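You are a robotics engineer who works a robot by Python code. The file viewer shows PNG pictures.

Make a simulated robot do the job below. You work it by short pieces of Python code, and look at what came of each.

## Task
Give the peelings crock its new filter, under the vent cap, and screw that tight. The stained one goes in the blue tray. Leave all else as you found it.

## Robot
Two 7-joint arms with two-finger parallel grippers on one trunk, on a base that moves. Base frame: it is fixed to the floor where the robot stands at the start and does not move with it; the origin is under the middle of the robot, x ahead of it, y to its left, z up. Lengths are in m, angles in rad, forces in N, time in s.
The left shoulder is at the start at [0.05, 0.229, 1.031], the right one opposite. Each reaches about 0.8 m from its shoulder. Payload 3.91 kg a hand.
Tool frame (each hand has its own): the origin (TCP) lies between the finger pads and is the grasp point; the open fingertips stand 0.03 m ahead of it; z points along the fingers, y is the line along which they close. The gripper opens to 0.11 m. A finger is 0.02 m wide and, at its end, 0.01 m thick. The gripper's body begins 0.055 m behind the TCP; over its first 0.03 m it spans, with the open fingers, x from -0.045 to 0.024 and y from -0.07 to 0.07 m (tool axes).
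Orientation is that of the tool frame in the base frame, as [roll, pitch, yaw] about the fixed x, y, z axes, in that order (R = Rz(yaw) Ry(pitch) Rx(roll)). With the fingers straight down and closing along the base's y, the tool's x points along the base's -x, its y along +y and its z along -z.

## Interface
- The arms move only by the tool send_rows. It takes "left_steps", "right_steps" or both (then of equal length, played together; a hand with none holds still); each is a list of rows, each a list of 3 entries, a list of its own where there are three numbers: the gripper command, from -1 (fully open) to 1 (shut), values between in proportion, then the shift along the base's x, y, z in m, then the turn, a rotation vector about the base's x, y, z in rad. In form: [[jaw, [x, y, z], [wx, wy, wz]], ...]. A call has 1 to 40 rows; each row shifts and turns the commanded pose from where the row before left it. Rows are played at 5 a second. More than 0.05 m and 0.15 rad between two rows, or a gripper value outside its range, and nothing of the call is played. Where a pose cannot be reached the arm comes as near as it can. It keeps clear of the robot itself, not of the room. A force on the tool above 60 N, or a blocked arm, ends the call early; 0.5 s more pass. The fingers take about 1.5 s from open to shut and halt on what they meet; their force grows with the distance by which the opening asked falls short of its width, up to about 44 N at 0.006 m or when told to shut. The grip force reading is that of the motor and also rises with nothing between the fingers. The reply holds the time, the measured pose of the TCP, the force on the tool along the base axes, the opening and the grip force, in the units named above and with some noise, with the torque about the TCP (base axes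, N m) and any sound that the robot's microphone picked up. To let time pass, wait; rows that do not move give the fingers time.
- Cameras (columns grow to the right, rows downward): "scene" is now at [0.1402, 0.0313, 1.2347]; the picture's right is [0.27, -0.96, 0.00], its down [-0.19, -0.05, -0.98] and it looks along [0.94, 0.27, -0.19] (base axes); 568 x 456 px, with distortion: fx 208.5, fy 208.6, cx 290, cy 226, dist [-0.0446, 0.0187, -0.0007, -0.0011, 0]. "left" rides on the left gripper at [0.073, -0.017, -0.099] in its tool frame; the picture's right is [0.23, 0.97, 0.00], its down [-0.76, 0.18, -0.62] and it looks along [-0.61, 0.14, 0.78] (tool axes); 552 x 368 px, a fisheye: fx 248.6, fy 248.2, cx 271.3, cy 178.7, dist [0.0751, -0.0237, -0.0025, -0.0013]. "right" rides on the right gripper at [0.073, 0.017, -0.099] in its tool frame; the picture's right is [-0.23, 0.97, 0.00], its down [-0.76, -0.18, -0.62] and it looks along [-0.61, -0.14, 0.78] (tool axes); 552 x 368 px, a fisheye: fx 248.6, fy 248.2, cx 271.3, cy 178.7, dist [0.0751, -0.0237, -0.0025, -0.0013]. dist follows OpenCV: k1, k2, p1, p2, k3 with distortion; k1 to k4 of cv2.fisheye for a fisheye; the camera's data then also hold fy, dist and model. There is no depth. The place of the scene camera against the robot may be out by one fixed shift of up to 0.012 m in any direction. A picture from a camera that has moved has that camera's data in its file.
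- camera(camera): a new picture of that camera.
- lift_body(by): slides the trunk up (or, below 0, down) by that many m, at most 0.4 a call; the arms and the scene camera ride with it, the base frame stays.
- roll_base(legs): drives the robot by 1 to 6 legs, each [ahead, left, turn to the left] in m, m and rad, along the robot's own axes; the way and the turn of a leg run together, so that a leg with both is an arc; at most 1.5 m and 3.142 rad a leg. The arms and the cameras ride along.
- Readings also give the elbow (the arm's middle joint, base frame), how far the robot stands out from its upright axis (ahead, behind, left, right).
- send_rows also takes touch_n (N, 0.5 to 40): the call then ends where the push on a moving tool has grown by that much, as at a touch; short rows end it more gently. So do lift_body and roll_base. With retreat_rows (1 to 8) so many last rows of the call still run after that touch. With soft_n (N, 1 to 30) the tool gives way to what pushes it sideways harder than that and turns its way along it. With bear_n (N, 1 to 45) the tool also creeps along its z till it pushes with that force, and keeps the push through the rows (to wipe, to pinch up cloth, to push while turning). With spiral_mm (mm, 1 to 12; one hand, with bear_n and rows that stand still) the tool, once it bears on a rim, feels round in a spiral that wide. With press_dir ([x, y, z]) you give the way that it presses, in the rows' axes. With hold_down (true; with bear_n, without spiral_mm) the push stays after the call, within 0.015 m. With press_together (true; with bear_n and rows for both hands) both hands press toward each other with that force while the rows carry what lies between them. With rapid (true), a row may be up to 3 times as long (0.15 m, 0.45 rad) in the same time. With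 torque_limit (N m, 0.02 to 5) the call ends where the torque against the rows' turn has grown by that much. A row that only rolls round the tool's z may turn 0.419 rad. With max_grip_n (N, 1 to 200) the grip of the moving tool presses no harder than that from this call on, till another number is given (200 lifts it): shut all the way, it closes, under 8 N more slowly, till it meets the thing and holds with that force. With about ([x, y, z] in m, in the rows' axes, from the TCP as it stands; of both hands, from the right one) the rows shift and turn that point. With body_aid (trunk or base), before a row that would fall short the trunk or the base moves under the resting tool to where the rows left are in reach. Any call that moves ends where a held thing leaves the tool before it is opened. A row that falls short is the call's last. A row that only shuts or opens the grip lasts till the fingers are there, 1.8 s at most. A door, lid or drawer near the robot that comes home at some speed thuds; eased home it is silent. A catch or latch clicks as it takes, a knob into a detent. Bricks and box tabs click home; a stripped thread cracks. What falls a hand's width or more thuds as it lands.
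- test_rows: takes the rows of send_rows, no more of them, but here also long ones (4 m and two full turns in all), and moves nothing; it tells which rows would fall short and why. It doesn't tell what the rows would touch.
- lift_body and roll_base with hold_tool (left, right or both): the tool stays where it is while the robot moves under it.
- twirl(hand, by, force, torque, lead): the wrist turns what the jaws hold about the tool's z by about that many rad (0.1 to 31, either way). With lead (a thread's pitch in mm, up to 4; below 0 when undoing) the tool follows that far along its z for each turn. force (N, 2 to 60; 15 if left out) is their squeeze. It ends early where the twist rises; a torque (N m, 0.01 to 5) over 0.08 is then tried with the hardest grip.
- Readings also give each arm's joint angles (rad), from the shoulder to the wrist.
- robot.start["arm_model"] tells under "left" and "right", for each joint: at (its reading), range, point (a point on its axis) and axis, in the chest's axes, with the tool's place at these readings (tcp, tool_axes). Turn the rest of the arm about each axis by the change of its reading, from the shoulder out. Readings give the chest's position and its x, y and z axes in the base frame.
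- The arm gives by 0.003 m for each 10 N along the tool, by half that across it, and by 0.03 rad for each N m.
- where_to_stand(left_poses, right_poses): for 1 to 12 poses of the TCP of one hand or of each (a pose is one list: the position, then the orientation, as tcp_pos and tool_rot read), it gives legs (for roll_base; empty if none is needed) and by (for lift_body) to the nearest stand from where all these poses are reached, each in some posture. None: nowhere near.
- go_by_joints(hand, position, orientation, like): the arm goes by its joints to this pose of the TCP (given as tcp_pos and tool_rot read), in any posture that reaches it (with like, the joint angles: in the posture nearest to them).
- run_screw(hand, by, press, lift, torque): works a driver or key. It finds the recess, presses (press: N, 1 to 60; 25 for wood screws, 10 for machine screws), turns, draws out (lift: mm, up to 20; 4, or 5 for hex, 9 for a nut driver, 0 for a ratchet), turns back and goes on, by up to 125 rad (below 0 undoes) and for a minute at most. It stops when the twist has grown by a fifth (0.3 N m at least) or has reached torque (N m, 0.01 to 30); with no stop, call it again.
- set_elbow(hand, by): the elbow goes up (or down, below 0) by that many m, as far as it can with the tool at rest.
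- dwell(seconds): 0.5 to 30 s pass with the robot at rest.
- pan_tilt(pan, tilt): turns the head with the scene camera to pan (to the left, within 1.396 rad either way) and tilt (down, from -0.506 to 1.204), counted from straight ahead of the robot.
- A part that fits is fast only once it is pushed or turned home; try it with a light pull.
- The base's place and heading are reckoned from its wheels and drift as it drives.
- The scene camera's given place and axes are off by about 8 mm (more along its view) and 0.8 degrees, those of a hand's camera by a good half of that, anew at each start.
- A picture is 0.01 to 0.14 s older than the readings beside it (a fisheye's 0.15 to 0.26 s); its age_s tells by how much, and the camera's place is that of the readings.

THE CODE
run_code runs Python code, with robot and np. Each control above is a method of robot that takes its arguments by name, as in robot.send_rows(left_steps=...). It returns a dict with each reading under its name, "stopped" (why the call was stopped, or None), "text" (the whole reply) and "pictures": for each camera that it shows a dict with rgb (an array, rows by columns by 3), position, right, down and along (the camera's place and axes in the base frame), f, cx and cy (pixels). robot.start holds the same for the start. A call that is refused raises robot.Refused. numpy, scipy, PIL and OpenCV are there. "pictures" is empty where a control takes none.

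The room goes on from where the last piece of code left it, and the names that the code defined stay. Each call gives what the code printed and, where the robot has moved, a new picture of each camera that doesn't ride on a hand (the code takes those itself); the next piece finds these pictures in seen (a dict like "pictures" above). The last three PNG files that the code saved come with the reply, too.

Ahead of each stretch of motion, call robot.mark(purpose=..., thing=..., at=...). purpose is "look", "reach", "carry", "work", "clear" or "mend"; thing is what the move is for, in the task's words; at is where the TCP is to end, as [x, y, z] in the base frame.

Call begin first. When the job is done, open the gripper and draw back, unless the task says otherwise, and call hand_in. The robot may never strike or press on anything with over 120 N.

Request:
begin()

```text
The code runs in /workdir/runs/start0.
t: 0.0
left_tcp_pos: [0.4349, 0.2603, 1.1399]
left_tool_rot: [3.141, 0.0, -3.14]
left_force: [-0.3, 0.0, -0.8]
left_ft_torque: [-0.02, 0.01, 0.05]
left_gripper_width: 0.1101
left_grasp_force: 0.1
left_joint angles: [2.33, 0.754, -1.724, 1.421, -1.059, 2.011, -2.402]
left_elbow: [0.2288, 0.4285, 1.1929]
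right_tcp_pos: [0.4519, -0.1635, 1.1086]
right_tool_rot: [3.141, 0.001, 3.14]
right_force: [0.1, 0.6, -0.4]
right_ft_torque: [0.02, 0.01, 0.01]
right_gripper_width: 0.1099
right_grasp_force: 0.1
right_joint angles: [2.068, 0.559, -1.435, 1.426, -1.176, 2.011, -2.155]
right_elbow: [0.2899, -0.374, 1.1645]
trunk travel left (down, up): [-0.251, 0.252]
robot x, y, heading: [0.0033, -0.0002, -0.001]
stands out: [0.499, 0.295, 0.493, 0.443]
chest position: [0.0003, 0.0006, 1.03]
chest axes: [[1.0, 0.0, 0.0], [0.0, 1.0, 0.0], [0.0, 0.0, 1.0]]
head pan, tilt: [0.276, 0.194]
at 0 s; pictures: scene
```

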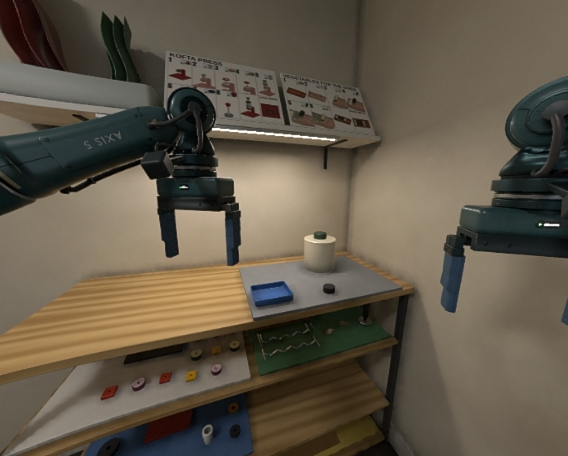

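```python
import numpy as np, cv2
from PIL import Image
s=robot.start
print({k:v for k,v in s.items() if k not in('pictures','text')})
p=robot.camera(camera='scene')['pictures']['scene']
print({k:v for k,v in p.items() if k!='rgb'})
Image.fromarray(p['rgb']).resize((1704,1368),Image.LANCZOS).save('a.png')
Image.fromarray(p['rgb'][210:340,220:420]).resize((1400,910),Image.LANCZOS).save('b.png')
P0=p
```

```text
{'stopped': None, 't': 0.0, 'left_tcp_pos': [0.4349, 0.2603, 1.1399], 'left_tool_rot': [3.141, 0.0, -3.14], 'left_force': [-0.3, 0.0, -0.8], 'left_ft_torque': [-0.02, 0.01, 0.05], 'left_gripper_width': 0.1101, 'left_grasp_force': 0.1, 'left_joint angles': [2.33, 0.754, -1.724, 1.421, -1.059, 2.011, -2.402], 'left_elbow': [0.2288, 0.4285, 1.1929], 'right_tcp_pos': [0.4519, -0.1635, 1.1086], 'right_tool_rot': [3.141, 0.001, 3.14], 'right_force': [0.1, 0.6, -0.4], 'right_ft_torque': [0.02, 0.01, 0.01], 'right_gripper_width': 0.1099, 'right_grasp_force': 0.1, 'right_joint angles': [2.068, 0.559, -1.435, 1.426, -1.176, 2.011, -2.155], 'right_elbow': [0.2899, -0.374, 1.1645], 'trunk travel left (down, up)': [-0.251, 0.252], 'robot x, y, heading': [0.0033, -0.0002, -0.001], 'stands out': [0.499, 0.295, 0.493, 0.443], 'chest position': [0.0003, 0.0006, 1.03], 'chest axes': [[1.0, 0.0, 0.0], [0.0, 1.0, 0.0], [0.0, 0.0, 1.0]], 'head pan, tilt': [0.276, 0.194], 'arm_model': {'left': {'at': [2.32984, 0.75398, -1.72508, 1.41983, -1.05907, 2.00992, -2.40122], 'range': [[-1.15192, 2.96706], [-0.40143, 2.56563], [-2.56563, 2.56563], [0.03491, 2.51327], [-2.86234, 2.86234], [-2.00713, 2.00713], [-3.00197, 3.00197]], 'point': [[0.05, 0.1646, 0.0], [0.05, 0.229, 0.0], [0.0992, 0.2927, 0.0467], [0.2259, 0.4268, 0.1626], [0.2988, 0.384, 0.2123], [0.4353, 0.2598, 0.2991], [0.4353, 0.2597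, 0.2441]], 'axis': [[0.0, -1.0, 0.0], [-0.6882, 0.0, 0.7255], [-0.5288, -0.6846, -0.5017], [0.6038, 0.112, -0.7893], [-0.6692, 0.6092, -0.4255], [0.6733, 0.7394, -0.0004], [0.0, 0.0006, 1.0]], 'slides': [False, False, False, False, False, False, False], 'tcp': [0.4353, 0.2597, 0.1091], 'tool_axes': [[-1.0, -0.0018, 0.0], [-0.0018, 1.0, -0.0006], [0.0, -0.0006, -1.0]]}, 'right': {'at': [2.06909, 0.55816, -1.43396, 1.42611, -1.17653, 2.00992, -2.15478], 'range': [[-1.15192, 2.96706], [-0.40143, 2.56563], [-2.56563, 2.56563], [0.03491, 2.51327], [-2.86234, 2.86234], [-2.00713, 2.00713], [-3.00197, 3.00197]], 'point': [[0.05, -0.1646, 0.0], [0.05, -0.229, 0.0], [0.1193, -0.2783, 0.0377], [0.2889, -0.3764, 0.1331], [0.3504, -0.3168, 0.1809], [0.4522, -0.1627, 0.2676], [0.4522, -0.1627, 0.2126]], 'axis': [[0.0, -1.0, 0.0], [0.4779, 0.0, -0.8784], [0.7451, -0.5296, 0.4054], [-0.5369, -0.1157, 0.8357], [0.499, 0.7551, 0.4252], [-0.8343, 0.5513, 0.0], [0.0, 0.0, -1.0]], 'slides': [False, False, False, False, False, False, False], 'tcp': [0.4522, -0.1627, 0.0776], 'tool_axes': [[-1.0, -0.0001, 0.0], [-0.0001, 1.0, 0.0], [0.0, 0.0, -1.0]]}}}
{'position': array([0.1402, 0.0313, 1.2347]), 'right': array([ 0.2716, -0.9624,  0.    ]), 'down': array([-0.186 , -0.0525, -0.9811]), 'along': array([ 0.9443,  0.2664, -0.1933]), 'f': 208.5, 'cx': 290.0, 'cy': 226.0, 'fy': 208.6, 'dist': array([-0.0446,  0.0187, -0.0007, -0.0011,  0.    ]), 'model': 'radial', 'age_s': 0.035}
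at 0 s; pictures: a.png, b.png
```

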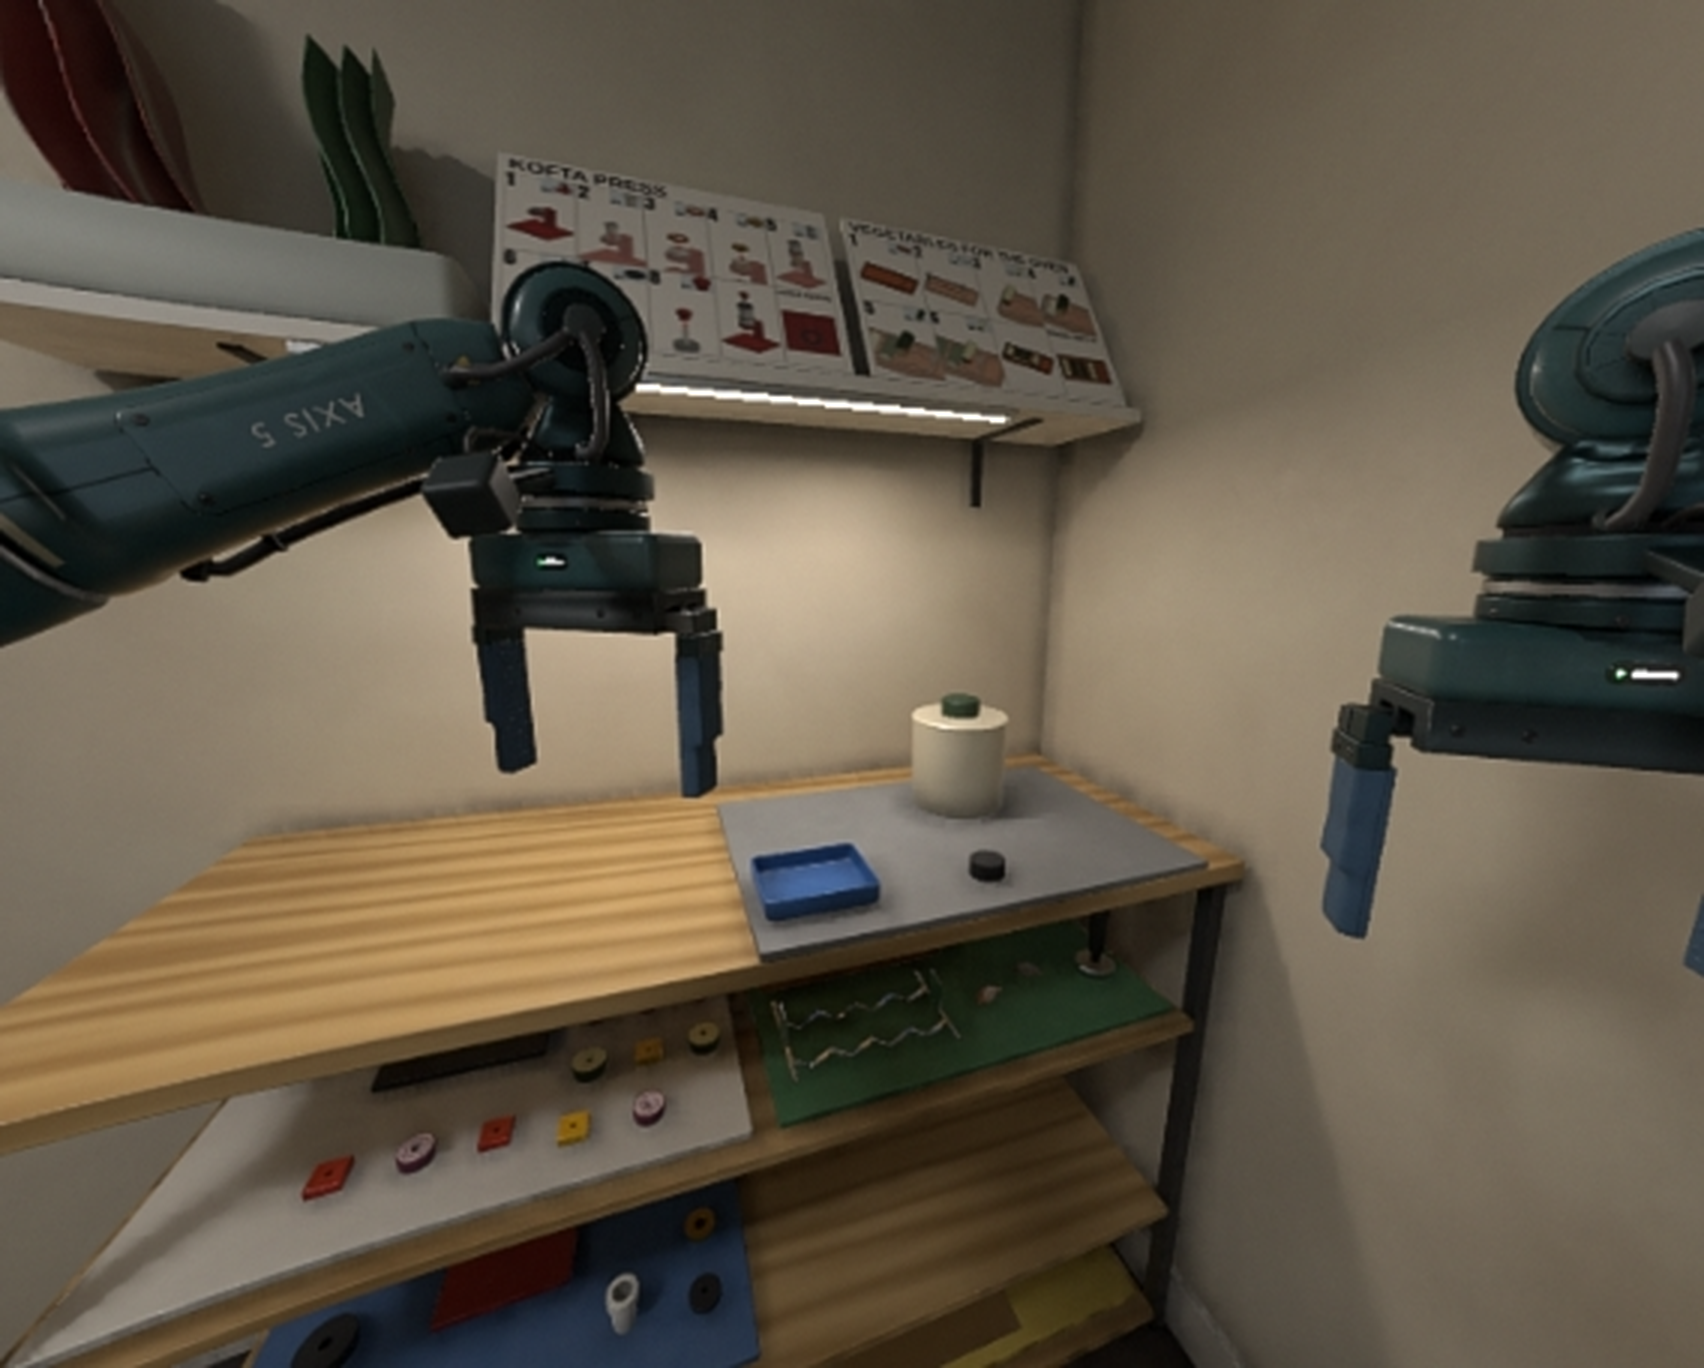

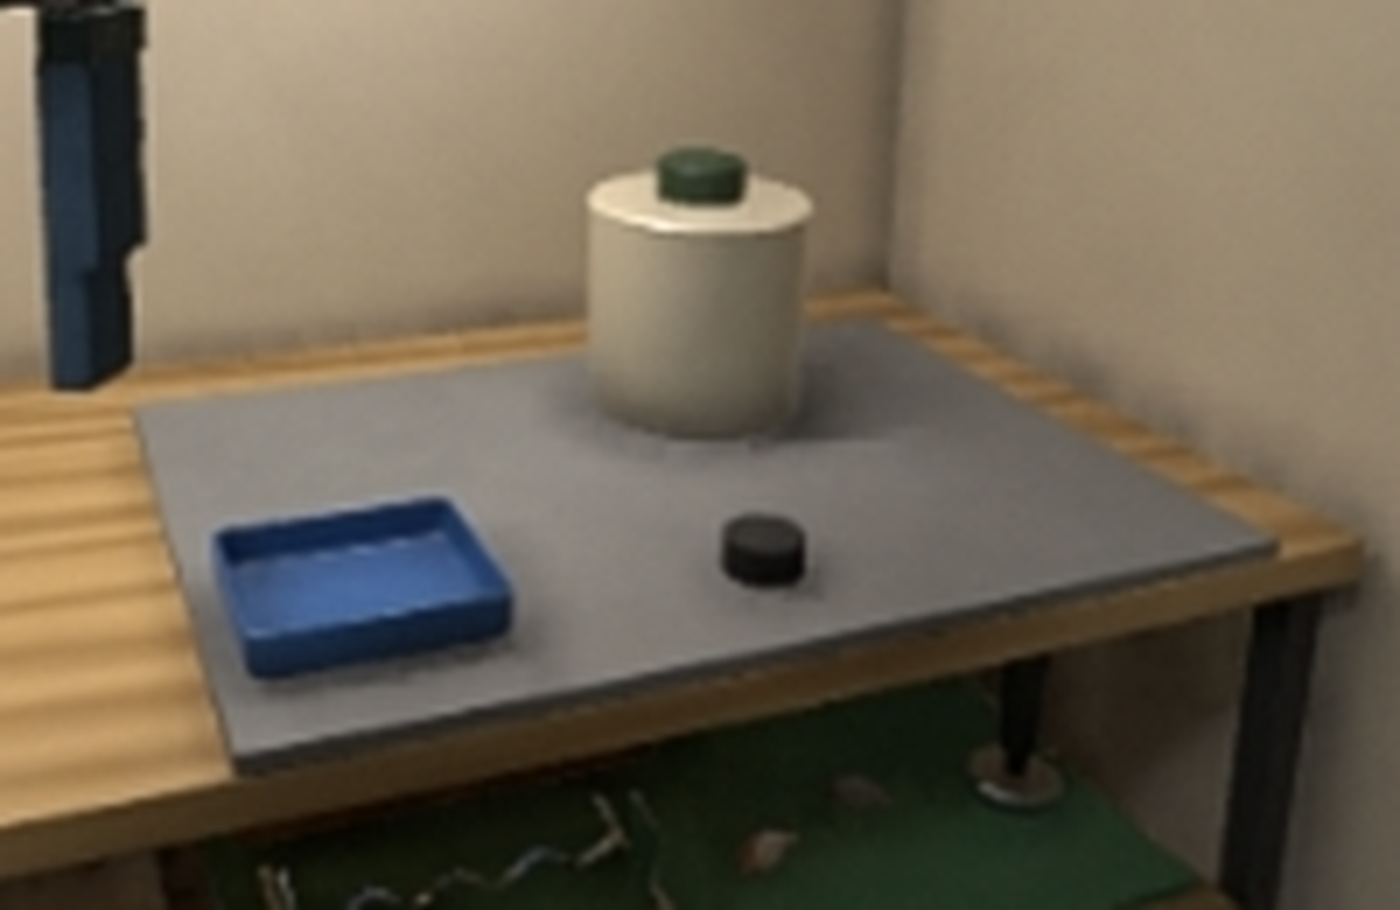

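```python
def cam(c):
    return robot.camera(camera=c)['pictures'][c]
L0=cam('left'); R0=cam('right')
for p in (L0,R0): print({k:v for k,v in p.items() if k!='rgb'})
Image.fromarray(L0['rgb']).resize((1656,1104),Image.LANCZOS).save('a.png')
Image.fromarray(R0['rgb']).resize((1656,1104),Image.LANCZOS).save('b.png')
```

```text
{'position': array([0.3618, 0.242 , 1.2376]), 'right': array([-0.2303,  0.9731, -0.0015]), 'down': array([0.7618, 0.1812, 0.6219]), 'along': array([ 0.6055,  0.1421, -0.783 ]), 'f': 248.6, 'cx': 271.3, 'cy': 178.7, 'fy': 248.2, 'dist': array([ 0.0751, -0.0237, -0.0025, -0.0013]), 'model': 'fisheye', 'age_s': 0.232}
{'position': array([ 0.3785, -0.1464,  1.2072]), 'right': array([0.2274, 0.9739, 0.0021]), 'down': array([ 0.7619, -0.1792,  0.6224]), 'along': array([ 0.6064, -0.1398, -0.7828]), 'f': 248.6, 'cx': 271.3, 'cy': 178.7, 'fy': 248.2, 'dist': array([ 0.0751, -0.0237, -0.0025, -0.0013]), 'model': 'fisheye', 'age_s': 0.212}
at 0 s; pictures: a.png, b.png
```

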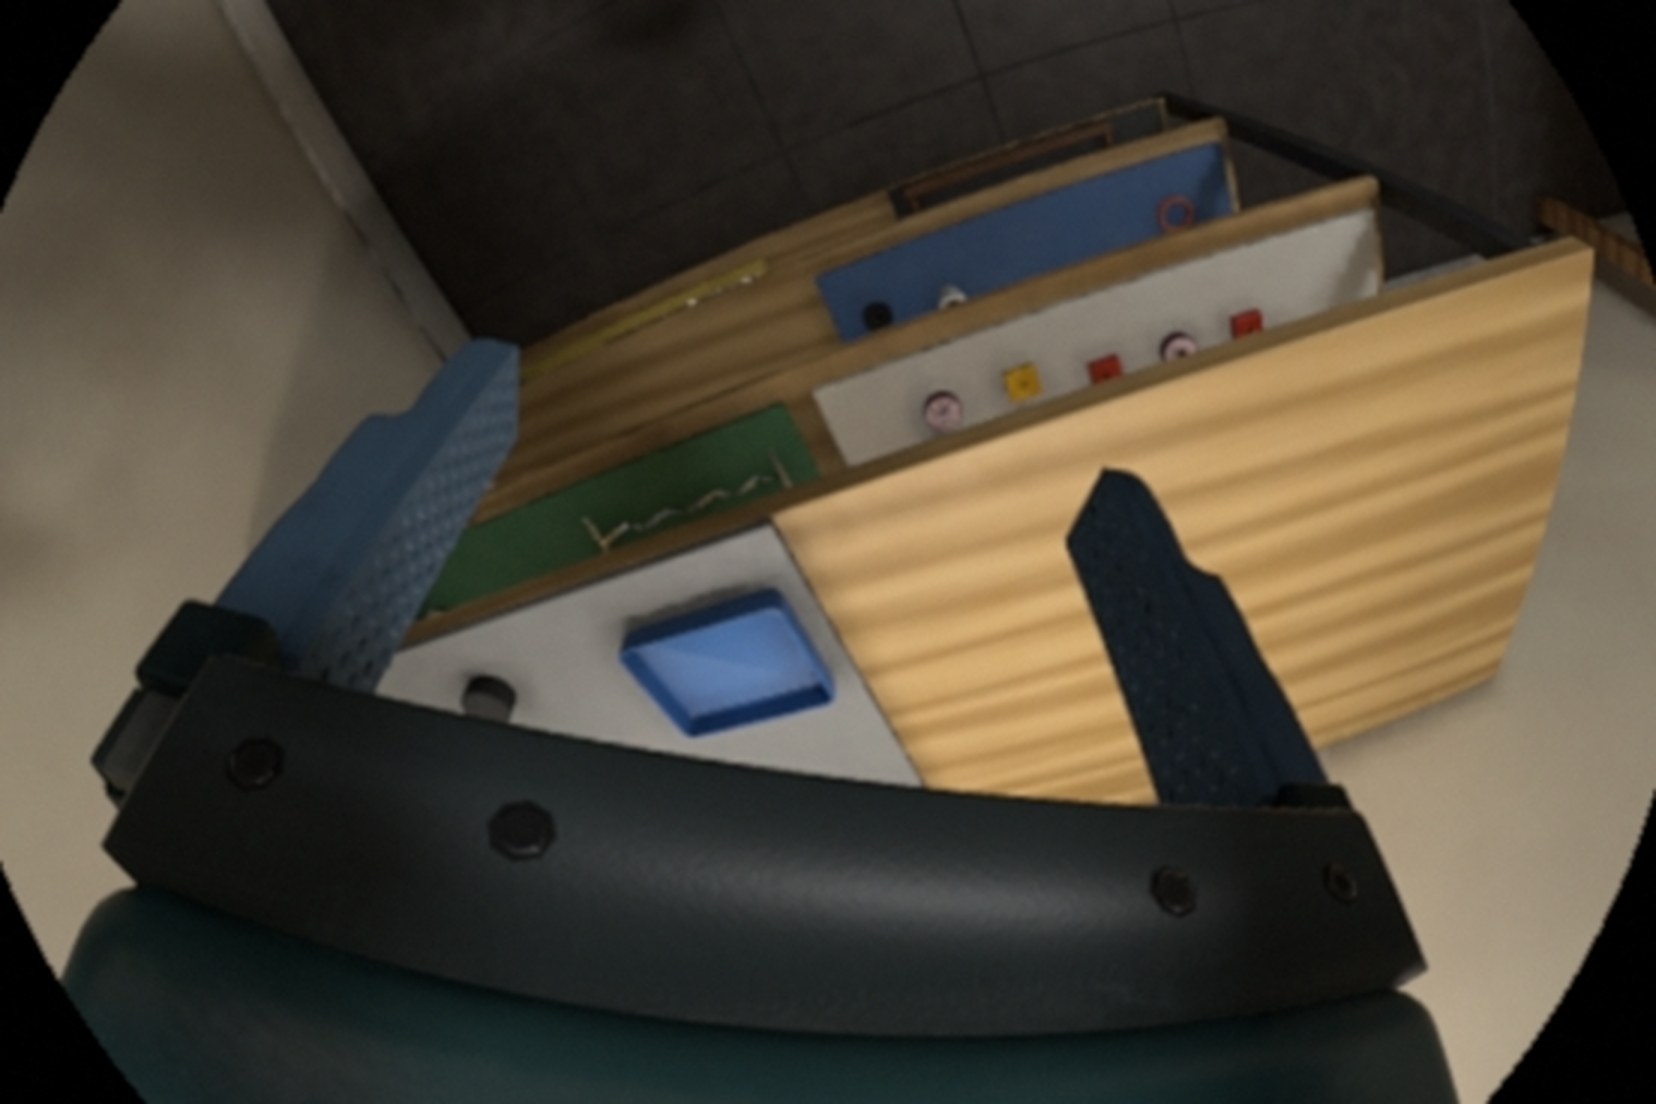

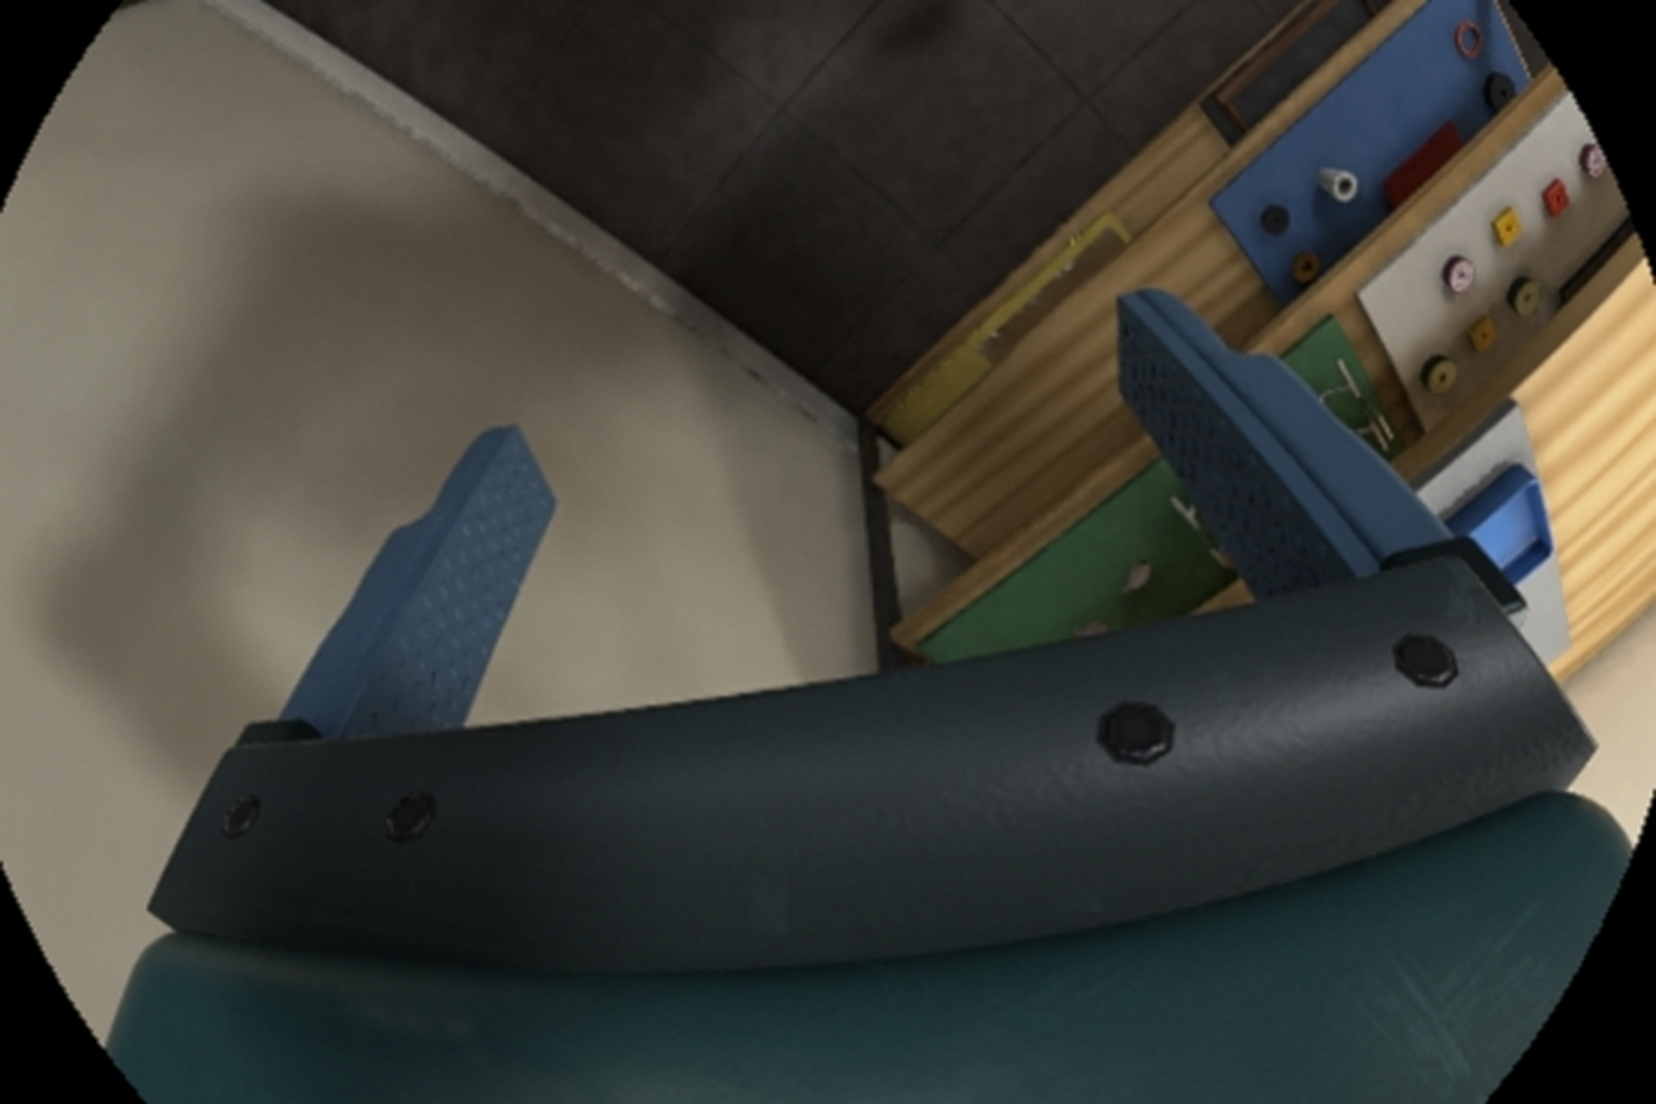

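```python
from scipy.spatial.transform import Rotation as Rot
from scipy.optimize import least_squares
np.set_printoptions(precision=4,suppress=True)
def Kof(p): return np.array([[p['f'],0,p['cx']],[0,p['fy'],p['cy']],[0,0,1.]])
def Rof(p): return np.array([p['right'],p['down'],p['along']]).T
def ray(p,u,v):
    pt=np.array([[[u,v]]],float)
    if p['model']=='fisheye': n=cv2.fisheye.undistortPoints(pt,Kof(p),np.array(p['dist'],float))[0,0]
    else: n=cv2.undistortPointsIter(pt,Kof(p),np.array(p['dist'],float),None,None,(3,100,1e-10))[0,0]
    d=Rof(p)@np.array([n[0],n[1],1]); return np.array(p['position']),d/np.linalg.norm(d)
def proj(p,X):
    X=np.atleast_2d(np.array(X,float)); c=(X-p['position'])@Rof(p)
    if p['model']=='fisheye':
        r=np.hypot(c[:,0],c[:,1]); th=np.arctan2(r,c[:,2]); k=p['dist']
        td=th*(1+k[0]*th**2+k[1]*th**4+k[2]*th**6+k[3]*th**8)
        return np.c_[p['f']*td*c[:,0]/r+p['cx'],p['fy']*td*c[:,1]/r+p['cy']]
    return cv2.projectPoints(c,np.zeros(3),np.zeros(3),Kof(p),np.array(p['dist'],float))[0][:,0]
def tri(*obs):
    A=np.zeros((3,3));b=np.zeros(3);rs=[ray(*o) for o in obs]
    for o,d in rs:
        M=np.eye(3)-np.outer(d,d);A+=M;b+=M@o
    X=np.linalg.solve(A,b)
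    return X,[round(float(np.linalg.norm(np.cross(X-o,d))),4) for o,d in rs]
def onz(p,u,v,z):
    o,d=ray(p,u,v); return o+d*(z-o[2])/d[2]
def s3(u,v): return ((u+.5)/3-.5,(v+.5)/3-.5)
def sb(u,v): return (220+(u+.5)/7-.5,210+(v+.5)/7-.5)
print('mat corner',tri((P0,*sb(236,757)),(L0,*s3(773,524)),(R0,*s3(1518,406))))
print('tray near left',tri((P0,*sb(250,642)),(L0,*s3(776,604)),(R0,*s3(1535,478))))
print('tray far left',tri((P0,*sb(214,532)),(L0,*s3(833,698)),(R0,*s3(1552,552))))
print('tray far right',tri((P0,*sb(448,497)),(L0,*s3(690,735))))
print('tray near right',tri((P0,*sb(512,595)),(L0,*s3(622,655))))
print('filter top',tri((P0,*sb(764,533)),(L0,*s3(488,708))))
```

```text
mat corner (array([0.6463, 0.2852, 0.8547]), [0.009, 0.0065, 0.0043])
tray near left (array([0.6905, 0.2975, 0.8815]), [0.0092, 0.0064, 0.0044])
tray far left (array([0.7717, 0.3557, 0.8855]), [0.0076, 0.0054, 0.0032])
tray far right (array([0.8649, 0.2588, 0.8709]), [0.0048, 0.0048])
tray near right (array([0.7847, 0.1988, 0.8651]), [0.0067, 0.0067])
filter top (array([0.8899, 0.0855, 0.8618]), [0.0059, 0.0059])
at 0 s; pictures: none, as the robot has not moved
```

```python
for z in (0.845,0.86):
  print('z',z)
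  for n,uv in dict(matFL=sb(236,757),matFR=sb(1278,542),matBL=sb(133,408),matBR=sb(868,317),tabFR=sb(1362,540),tabBR=sb(880,288),tabF0=s3(2,1128),tabBL=s3(248,842),filt=sb(764,568),crockfront=sb(700,437),crockL=sb(590,395),crockR=sb(798,398)).items():
    print(n,onz(P0,*uv,z))
  print('L tab left corner',onz(L0,*s3(1592,252),z),'L matFL',onz(L0,*s3(773,524),z),onz(L0,*s3(420,648),z),onz(L0,*s3(1497,675),z))
print('skirt',[onz(R0,*s3(*uv),0) for uv in [(265,2),(560,200),(860,415)]])
print('skirt',[onz(L0,*s3(*uv),0) for uv in [(262,2),(370,190),(470,335)]])
print('leg',onz(R0,*s3(866,425),0),onz(L0,*s3(1168,97),0))
```

```text
z 0.845
matFL [0.6443 0.2878 0.845 ]
matFR [ 0.9736 -0.1902  0.845 ]
matBL [0.9769 0.5237 0.845 ]
matBR [1.3087 0.0439 0.845 ]
tabFR [ 0.988  -0.2368  0.845 ]
tabBR [1.39  0.036 0.845]
tabF0 [0.3297 0.7089 0.845 ]
tabBL [0.6678 1.0856 0.845 ]
filt [0.8709 0.0859 0.845 ]
crockfront [1.0343 0.1431 0.845 ]
crockL [1.0858 0.2274 0.845 ]
crockR [1.1188 0.0862 0.845 ]
L tab left corner [0.2791 0.7988 0.845 ] L matFL [0.661  0.2836 0.845 ] [0.8583 0.0177 0.845 ] [0.6807 1.0978 0.845 ]
z 0.86
matFL [0.6249 0.2779 0.86  ]
matFR [ 0.9415 -0.1817  0.86  ]
matBL [0.9447 0.5047 0.86  ]
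matBR [1.2637 0.0434 0.86  ]
tabFR [ 0.9553 -0.2265  0.86  ]
tabBR [1.3418 0.0358 0.86  ]
tabF0 [0.3224 0.6828 0.86  ]
tabBL [0.6475 1.045  0.86  ]
filt [0.8428 0.0838 0.86  ]
crockfront [0.9999 0.1387 0.86  ]
crockL [1.0494 0.2198 0.86  ]
crockR [1.0812 0.0841 0.86  ]
L tab left corner [0.2822 0.7775 0.86  ] L matFL [0.6496 0.282  0.86  ] [0.8393 0.0263 0.86  ] [0.6686 1.0651 0.86  ]
skirt [array([ 0.0117, -0.9857,  0.    ]), array([ 0.5374, -0.6056,  0.    ]), array([ 1.0524, -0.2157,  0.    ])]
skirt [array([ 0.4087, -0.7098,  0.    ]), array([ 0.7426, -0.4704,  0.    ]), array([ 0.999 , -0.2693,  0.    ])]
leg [ 1.0758 -0.2089  0.    ] [0.3014 0.8123 0.    ]
at 0 s; pictures: none, as the robot has not moved
```

```python
def atdist(p,u,v,xy):
    o,d=ray(p,u,v); t=np.dot(np.array(xy)-o[:2],d[:2])/np.dot(d[:2],d[:2]); return o+t*d
zt=0.853
f=onz(P0,*sb(700,437),zt); o=P0['position']; dd=(f-o)[:2]; dd/=np.linalg.norm(dd)
c=f[:2]+dd*0.068
print('c',c)
a=atdist(P0,*sb(587,203),c); b=atdist(P0,*sb(813,205),c); print(a,b,np.linalg.norm(a-b))
a=atdist(P0,*sb(657,162),c); b=atdist(P0,*sb(747,162),c); print('cap',a,b,np.linalg.norm(a-b))
cf=onz(P0,*sb(764,568),zt)[:2]
a=atdist(P0,*sb(723,533),cf); b=atdist(P0,*sb(806,533),cf); print('filt',a,b,np.linalg.norm(a-b))
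def Rtool(head,tilt=0):
    # fingers down, leaning forward by tilt toward heading
    return Rot.from_euler('z',head)*Rot.from_euler('y',-tilt)*Rot.from_matrix(np.diag([-1.,1,-1]))
def pose(p,R): return list(map(float,p))+list(map(float,R.as_euler('xyz')))
cap=[*c,1.03]
def wts(**k):
    try:
        r=robot.where_to_stand(**k); print(r['text'])
    except Exception as e: print('ERR',e)
wts(right_poses=[pose(cap,Rtool(0.6))])
wts(left_poses=[pose(cap,Rtool(0.6))])
wts(right_poses=[pose(cap,Rtool(0.6))],left_poses=[pose(cap,Rtool(0.))])
wts(right_poses=[pose(cap,Rtool(0.6))],left_poses=[pose(cap,Rtool(0.,0.5))])
wts(right_poses=[pose(cap,Rtool(0.6))],left_poses=[pose(cap,Rtool(0.,1.0))])
```

```text
c [1.0834 0.1492]
[1.0669 0.2274 0.9886] [1.087  0.0804 0.9924] 0.1484523066096038
cap [1.078  0.1827 1.017 ] [1.0859 0.1243 1.0189] 0.05904801136742198
filt [0.8536 0.1067 0.8713] [0.8568 0.0641 0.8754] 0.04293797063805137
legs: [[0.45, 0.0, 0.0], [0.0, 0.0, 1.047]]
by: 0.1
legs: [[0.6, -0.15, 0.0]]
by: 0.0
legs: [[0.6, -0.15, 0.0], [0.0, 0.0, 0.524]]
by: 0.2
legs: [[0.6, -0.15, 0.0], [0.0, 0.0, 0.524]]
by: 0.2
legs: [[0.6, -0.15, 0.0], [0.0, 0.0, 1.047]]
by: 0.1
at 0 s; pictures: scene
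```

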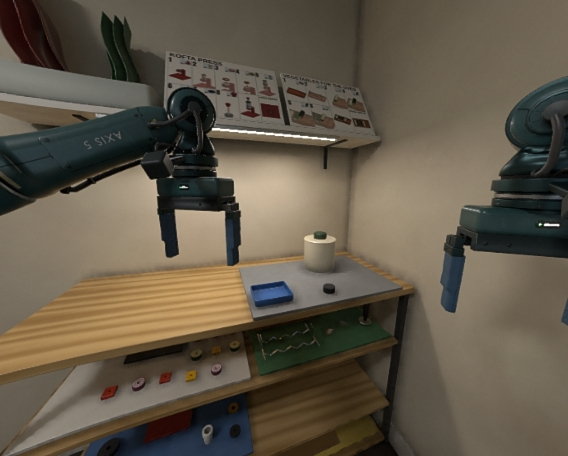

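```python
robot.mark(purpose='look',thing='the way to the peelings crock',at=s['right_tcp_pos'])
r=robot.pan_tilt(pan=0.0,tilt=0.75); print(r['text'])
def avgcam(c,n=6):
    ps=[cam(c) for _ in range(n)]
    p=dict(ps[-1]); p['rgb']=np.mean([q['rgb'].astype(float) for q in ps],0).round().astype(np.uint8)
    for k in('position','right','down','along'): p[k]=np.mean([q[k] for q in ps],0)
    return p
def show(p,name,box=None,k=3,gamma=1.0):
    im=p['rgb'] if isinstance(p,dict) else p
    if box: im=im[box[1]:box[3],box[0]:box[2]]
    im=(255*(im/255.)**gamma).astype(np.uint8)
    Image.fromarray(im).resize((im.shape[1]*k,im.shape[0]*k),Image.BICUBIC).save(name)
P1=avgcam('scene',3); show(P1,'a.png',gamma=0.7)
print({k:v for k,v in P1.items() if k!='rgb'})
```

```text
t: 1.4
left_tcp_pos: [0.4349, 0.2603, 1.1399]
left_tool_rot: [3.141, 0.0, -3.14]
left_force: [0.5, 0.2, 0.6]
left_ft_torque: [0.01, -0.03, 0.01]
left_gripper_width: 0.1101
left_grasp_force: 0.1
left_joint angles: [2.33, 0.754, -1.724, 1.419, -1.059, 2.011, -2.402]
left_elbow: [0.2288, 0.4285, 1.1929]
right_tcp_pos: [0.4519, -0.1635, 1.1086]
right_tool_rot: [3.141, 0.001, 3.14]
right_force: [0.6, -0.7, 0.7]
right_ft_torque: [0.01, 0.01, -0.04]
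right_gripper_width: 0.1099
right_grasp_force: 0.1
right_joint angles: [2.068, 0.559, -1.435, 1.426, -1.176, 2.011, -2.155]
right_elbow: [0.2899, -0.374, 1.1645]
trunk travel left (down, up): [-0.251, 0.252]
robot x, y, heading: [0.0033, -0.0002, -0.001]
stands out: [0.499, 0.295, 0.493, 0.443]
chest position: [0.0003, 0.0006, 1.03]
chest axes: [[1.0, 0.0, 0.0], [0.0, 1.0, 0.0], [0.0, 0.0, 1.0]]
head pan, tilt: [-0.002, 0.75]
{'position': array([ 0.1286, -0.0002,  1.1735]), 'right': array([-0.0013, -1.    ,  0.    ]), 'down': array([-0.6817,  0.0009, -0.7316]), 'along': array([ 0.7316, -0.001 , -0.6817]), 'f': 208.5, 'cx': 290.0, 'cy': 226.0, 'fy': 208.6, 'dist': array([-0.0446,  0.0187, -0.0007, -0.0011,  0.    ]), 'model': 'radial', 'age_s': 0.041}
at 1 s; pictures: scene, a.png
```

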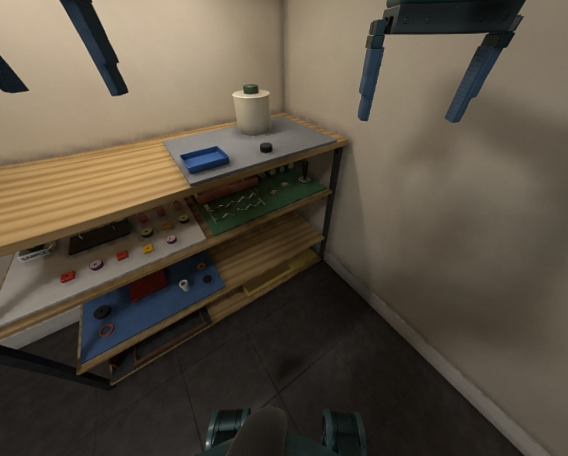

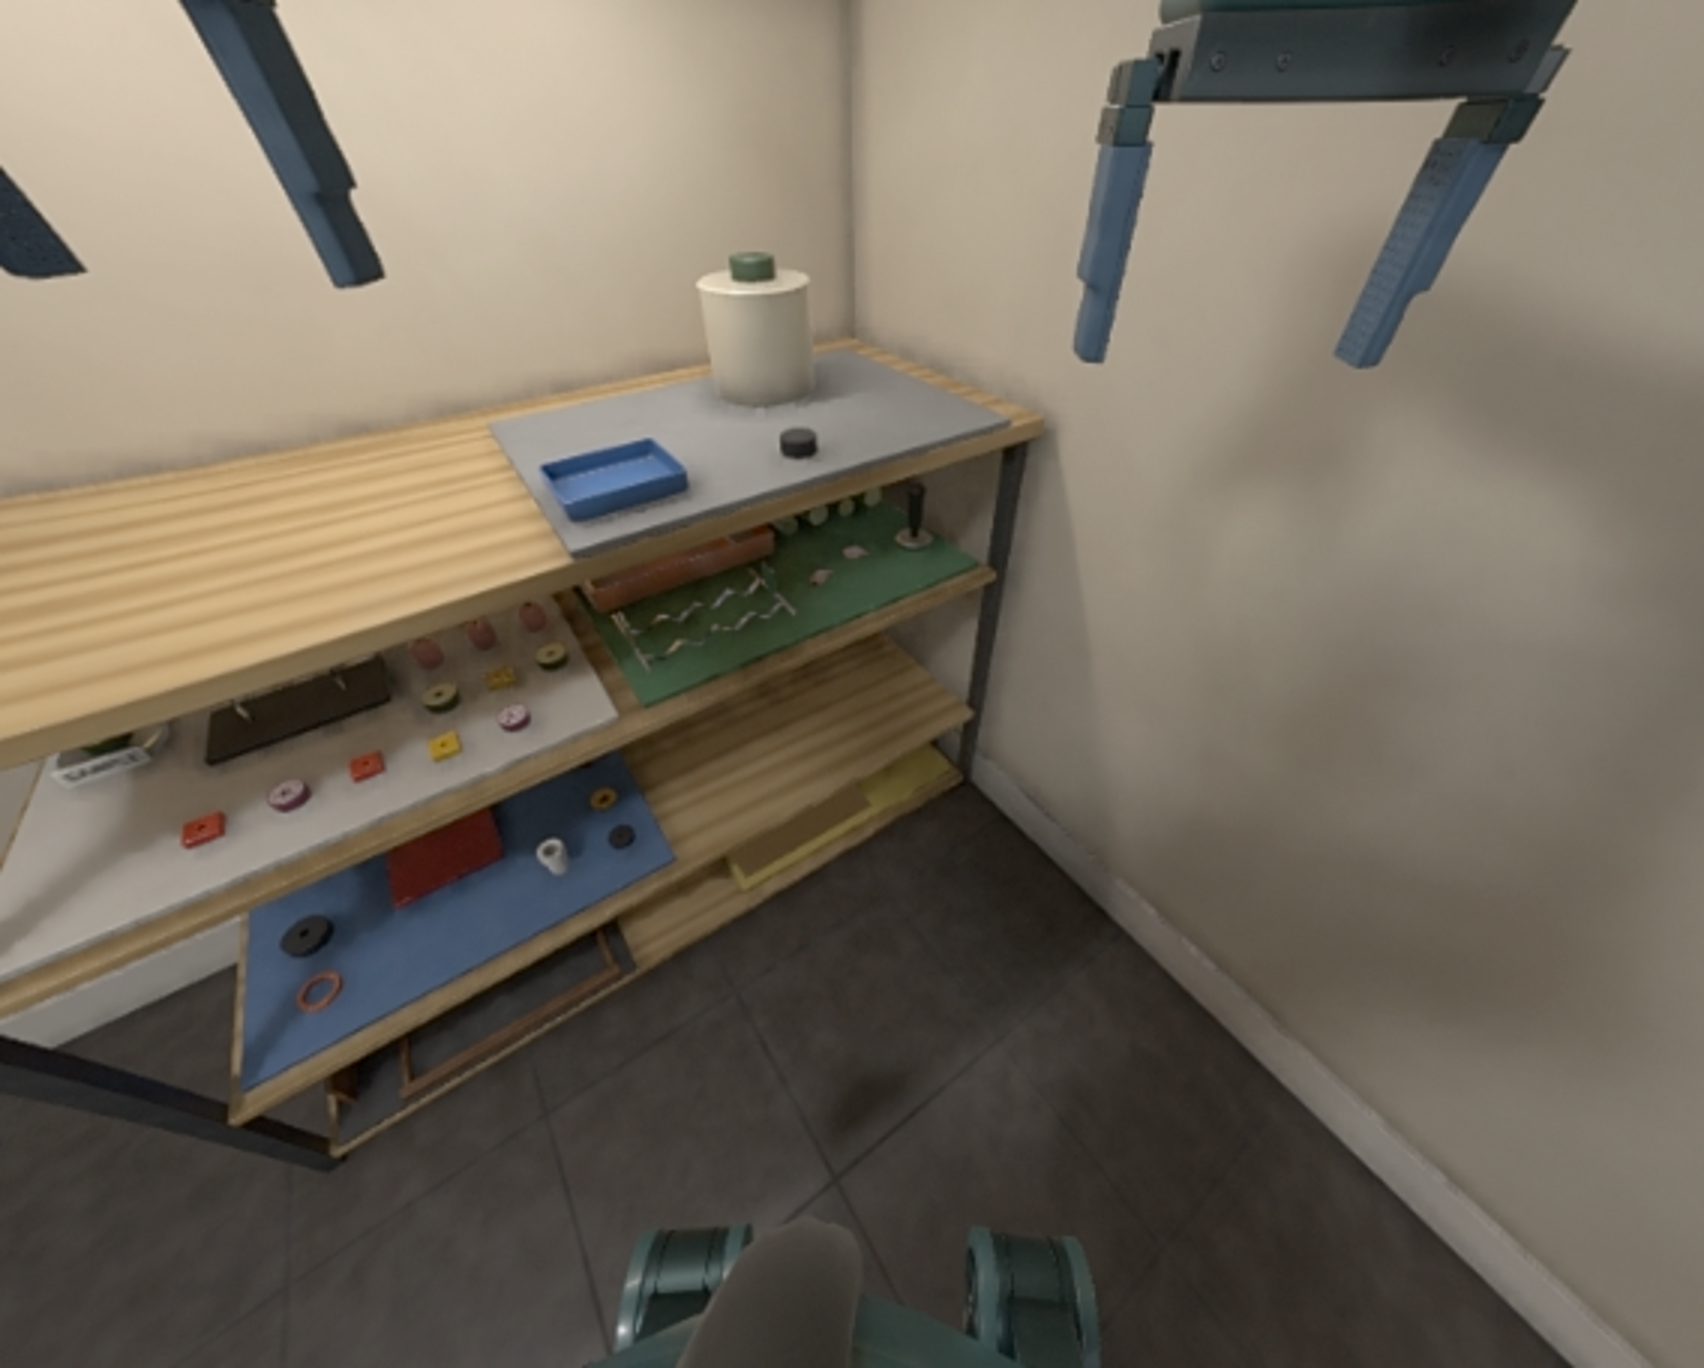

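```python
H=0.603
def uv(X,H=None):
    H=H or globals()['H']
    X=np.array(X); return np.array([X[0]*np.cos(H)+X[1]*np.sin(H),-X[0]*np.sin(H)+X[1]*np.cos(H),*X[2:]])
def xy(u,v,*z): return np.array([u*np.cos(H)-v*np.sin(H),u*np.sin(H)+v*np.cos(H),*z])
for q in [(975,783),(1200,1003),(1400,1200),(1565,1365),(963,783),(335,1165)]:
    X=onz(P1,*s3(*q),0); print('floor',X,uv(X))
for z in(0.1,0.18):
  for q in [(648,1230),(750,1226),(970,1230),(1075,1238),(617,1330),(1098,1330),(810,1218)]:
    print('base',onz(P1,*s3(*q),z))
for n,a,b in [('matFL',sb(236,757),s3(573,554)),('matFR',sb(1278,542),s3(1011,422)),('tabFR',sb(1362,540),s3(1043,418)),('filt',sb(764,533),s3(798,436)),('cap',sb(702,162),s3(751,259))]:
    print(n,tri((P0,*a),(P1,*b)),uv(onz(P1,*b,0.853)))
# shelf above: right-front corner lies near the wall
for q in [(1140,412),(1060,443),(1005,420),(640,388)]:
    o,d=ray(P0,*s3(*q)); o=uv(o); d=uv(d)
    print('shelf',[o+d*(z-o[2])/d[2] for z in(1.40,1.45,1.5)])
```

```text
floor [ 1.0306 -0.245   0.    ] [ 0.7099 -0.7863  0.    ]
floor [ 0.5348 -0.5914  0.    ] [ 0.1051 -0.7904  0.    ]
floor [ 0.2593 -0.7819  0.    ] [-0.2298 -0.7911  0.    ]
floor [ 0.1135 -0.8796  0.    ] [-0.4054 -0.7888  0.    ]
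floor [ 1.0307 -0.2169  0.    ] [ 0.7259 -0.7632  0.    ]
floor [0.304  0.8132 0.    ] [0.7116 0.4974 0.    ]
base [0.2208 0.2912 0.1   ]
base [0.225  0.1581 0.1   ]
base [ 0.2203 -0.131   0.1   ]
base [ 0.2114 -0.2671  0.1   ]
base [0.1306 0.3046 0.1   ]
base [ 0.1289 -0.2749  0.1   ]
base [0.2332 0.0797 0.1   ]
base [0.2139 0.2695 0.18  ]
base [0.2179 0.1463 0.18  ]
base [ 0.2135 -0.1212  0.18  ]
base [ 0.2052 -0.2472  0.18  ]
base [0.1305 0.2819 0.18  ]
base [ 0.1288 -0.2544  0.18  ]
base [0.2254 0.0738 0.18  ]
matFL (array([0.5915, 0.258 , 0.8875]), [0.0027, 0.0027]) [ 0.6985 -0.132   0.853 ]
matFR (array([ 0.8564, -0.1613,  0.9007]), [0.0024, 0.0024]) [ 0.7033 -0.7182  0.853 ]
tabFR (array([ 0.8639, -0.1998,  0.9029]), [0.0024, 0.0024]) [ 0.6894 -0.7661  0.853 ]
filt (array([0.7671, 0.0764, 0.919 ]), [0.0026, 0.0026]) [ 0.8243 -0.454   0.853 ]
cap (array([0.9728, 0.1375, 1.0438]), [0.0018, 0.0018]) [ 2.0256 -0.9845  0.853 ]
shelf [array([ 0.7533, -0.5947,  1.4   ]), array([ 0.9409, -0.7583,  1.45  ]), array([ 1.1284, -0.9219,  1.5   ])]
shelf [array([ 0.9592, -0.6308,  1.4   ]), array([ 1.209 , -0.8054,  1.45  ]), array([ 1.4588, -0.9799,  1.5   ])]
shelf [array([ 0.8484, -0.4719,  1.4   ]), array([ 1.0648, -0.5984,  1.45  ]), array([ 1.2811, -0.7248,  1.5   ])]
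shelf [array([ 0.8327, -0.0487,  1.4   ]), array([ 1.0442, -0.0472,  1.45  ]), array([ 1.2558, -0.0457,  1.5   ])]
at 1 s; pictures: none, as the robot has not moved
```

```python
tgt=xy(0.25,-0.25); th=0.603
def rot2(a): return np.array([[np.cos(a),-np.sin(a)],[np.sin(a),np.cos(a)]])
tw=rot2(-th/2)@tgt*(th/2)/np.sin(th/2); print(tgt,tw)
e=tgt+rot2(th)@np.array([0.452,-0.163])
robot.mark(purpose='reach',thing='vent cap of the peelings crock',at=[float(e[0]),float(e[1]),1.31])
r=robot.roll_base(legs=[[float(tw[0]),float(tw[1]),th]]); print(r['text'])
P2=avgcam('scene',4); L2=avgcam('left',2); R2=avgcam('right',2)
print(uv(r['robot x, y, heading'][:2]))
if not r['stopped']:
    r=robot.lift_body(by=0.2); print(r['text'])
    P3=avgcam('scene',4); L3=avgcam('left',2); R3=avgcam('right',2)
    show(P2,'a.png'); show(P3,'b.png'); show(R3,'c.png')
```

```text
[ 0.3477 -0.0641] [ 0.3178 -0.167 ]
t: 3.8
left_tcp_pos: [0.5544, 0.3984, 1.1392]
left_tool_rot: [-3.14, 0.002, -2.531]
left_force: [-0.3, -1.2, 0.0]
left_ft_torque: [-0.03, -0.02, 0.0]
left_gripper_width: 0.1101
left_grasp_force: 0.1
left_joint angles: [2.33, 0.754, -1.724, 1.419, -1.059, 2.011, -2.402]
left_elbow: [0.2884, 0.4184, 1.1922]
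right_tcp_pos: [0.8104, 0.0613, 1.1083]
right_tool_rot: [3.14, -0.001, -2.531]
right_force: [-0.3, 0.0, -0.1]
right_ft_torque: [0.05, -0.02, 0.0]
right_gripper_width: 0.1099
right_grasp_force: 0.0
right_joint angles: [2.068, 0.559, -1.435, 1.426, -1.176, 2.011, -2.155]
right_elbow: [0.7964, -0.2087, 1.1632]
trunk travel left (down, up): [-0.251, 0.252]
robot x, y, heading: [0.3483, -0.0634, 0.611]
stands out: [0.499, 0.295, 0.493, 0.443]
chest position: [0.3458, -0.063, 1.0311]
chest axes: [[0.8204, 0.5717, 0.0004], [-0.5717, 0.8204, -0.0002], [-0.0004, -0.0001, 1.0]]
head pan, tilt: [-0.002, 0.75]
[ 0.2509 -0.2497]
t: 6.8
left_tcp_pos: [0.5556, 0.3977, 1.3393]
left_tool_rot: [-3.141, 0.002, -2.531]
left_force: [-0.5, 0.0, 1.0]
left_ft_torque: [-0.03, -0.01, -0.01]
left_gripper_width: 0.1101
left_grasp_force: 0.1
left_joint angles: [2.33, 0.754, -1.726, 1.421, -1.058, 2.009, -2.402]
left_elbow: [0.2876, 0.4167, 1.3966]
right_tcp_pos: [0.8117, 0.062, 1.3082]
right_tool_rot: [3.14, -0.001, -2.531]
right_force: [-0.2, 0.4, 1.0]
right_ft_torque: [0.0, 0.04, 0.04]
right_gripper_width: 0.1099
right_grasp_force: 0.2
right_joint angles: [2.072, 0.559, -1.436, 1.426, -1.175, 2.009, -2.155]
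right_elbow: [0.7987, -0.2067, 1.3632]
trunk travel left (down, up): [-0.451, 0.052]
robot x, y, heading: [0.347, -0.0644, 0.609]
stands out: [0.5, 0.295, 0.493, 0.443]
chest position: [0.3464, -0.0626, 1.2304]
chest axes: [[0.8203, 0.572, -0.0001], [-0.572, 0.8203, 0.0], [0.0001, 0.0001, 1.0]]
head pan, tilt: [-0.002, 0.75]
at 7 s; pictures: scene, a.png, b.png, c.png
```

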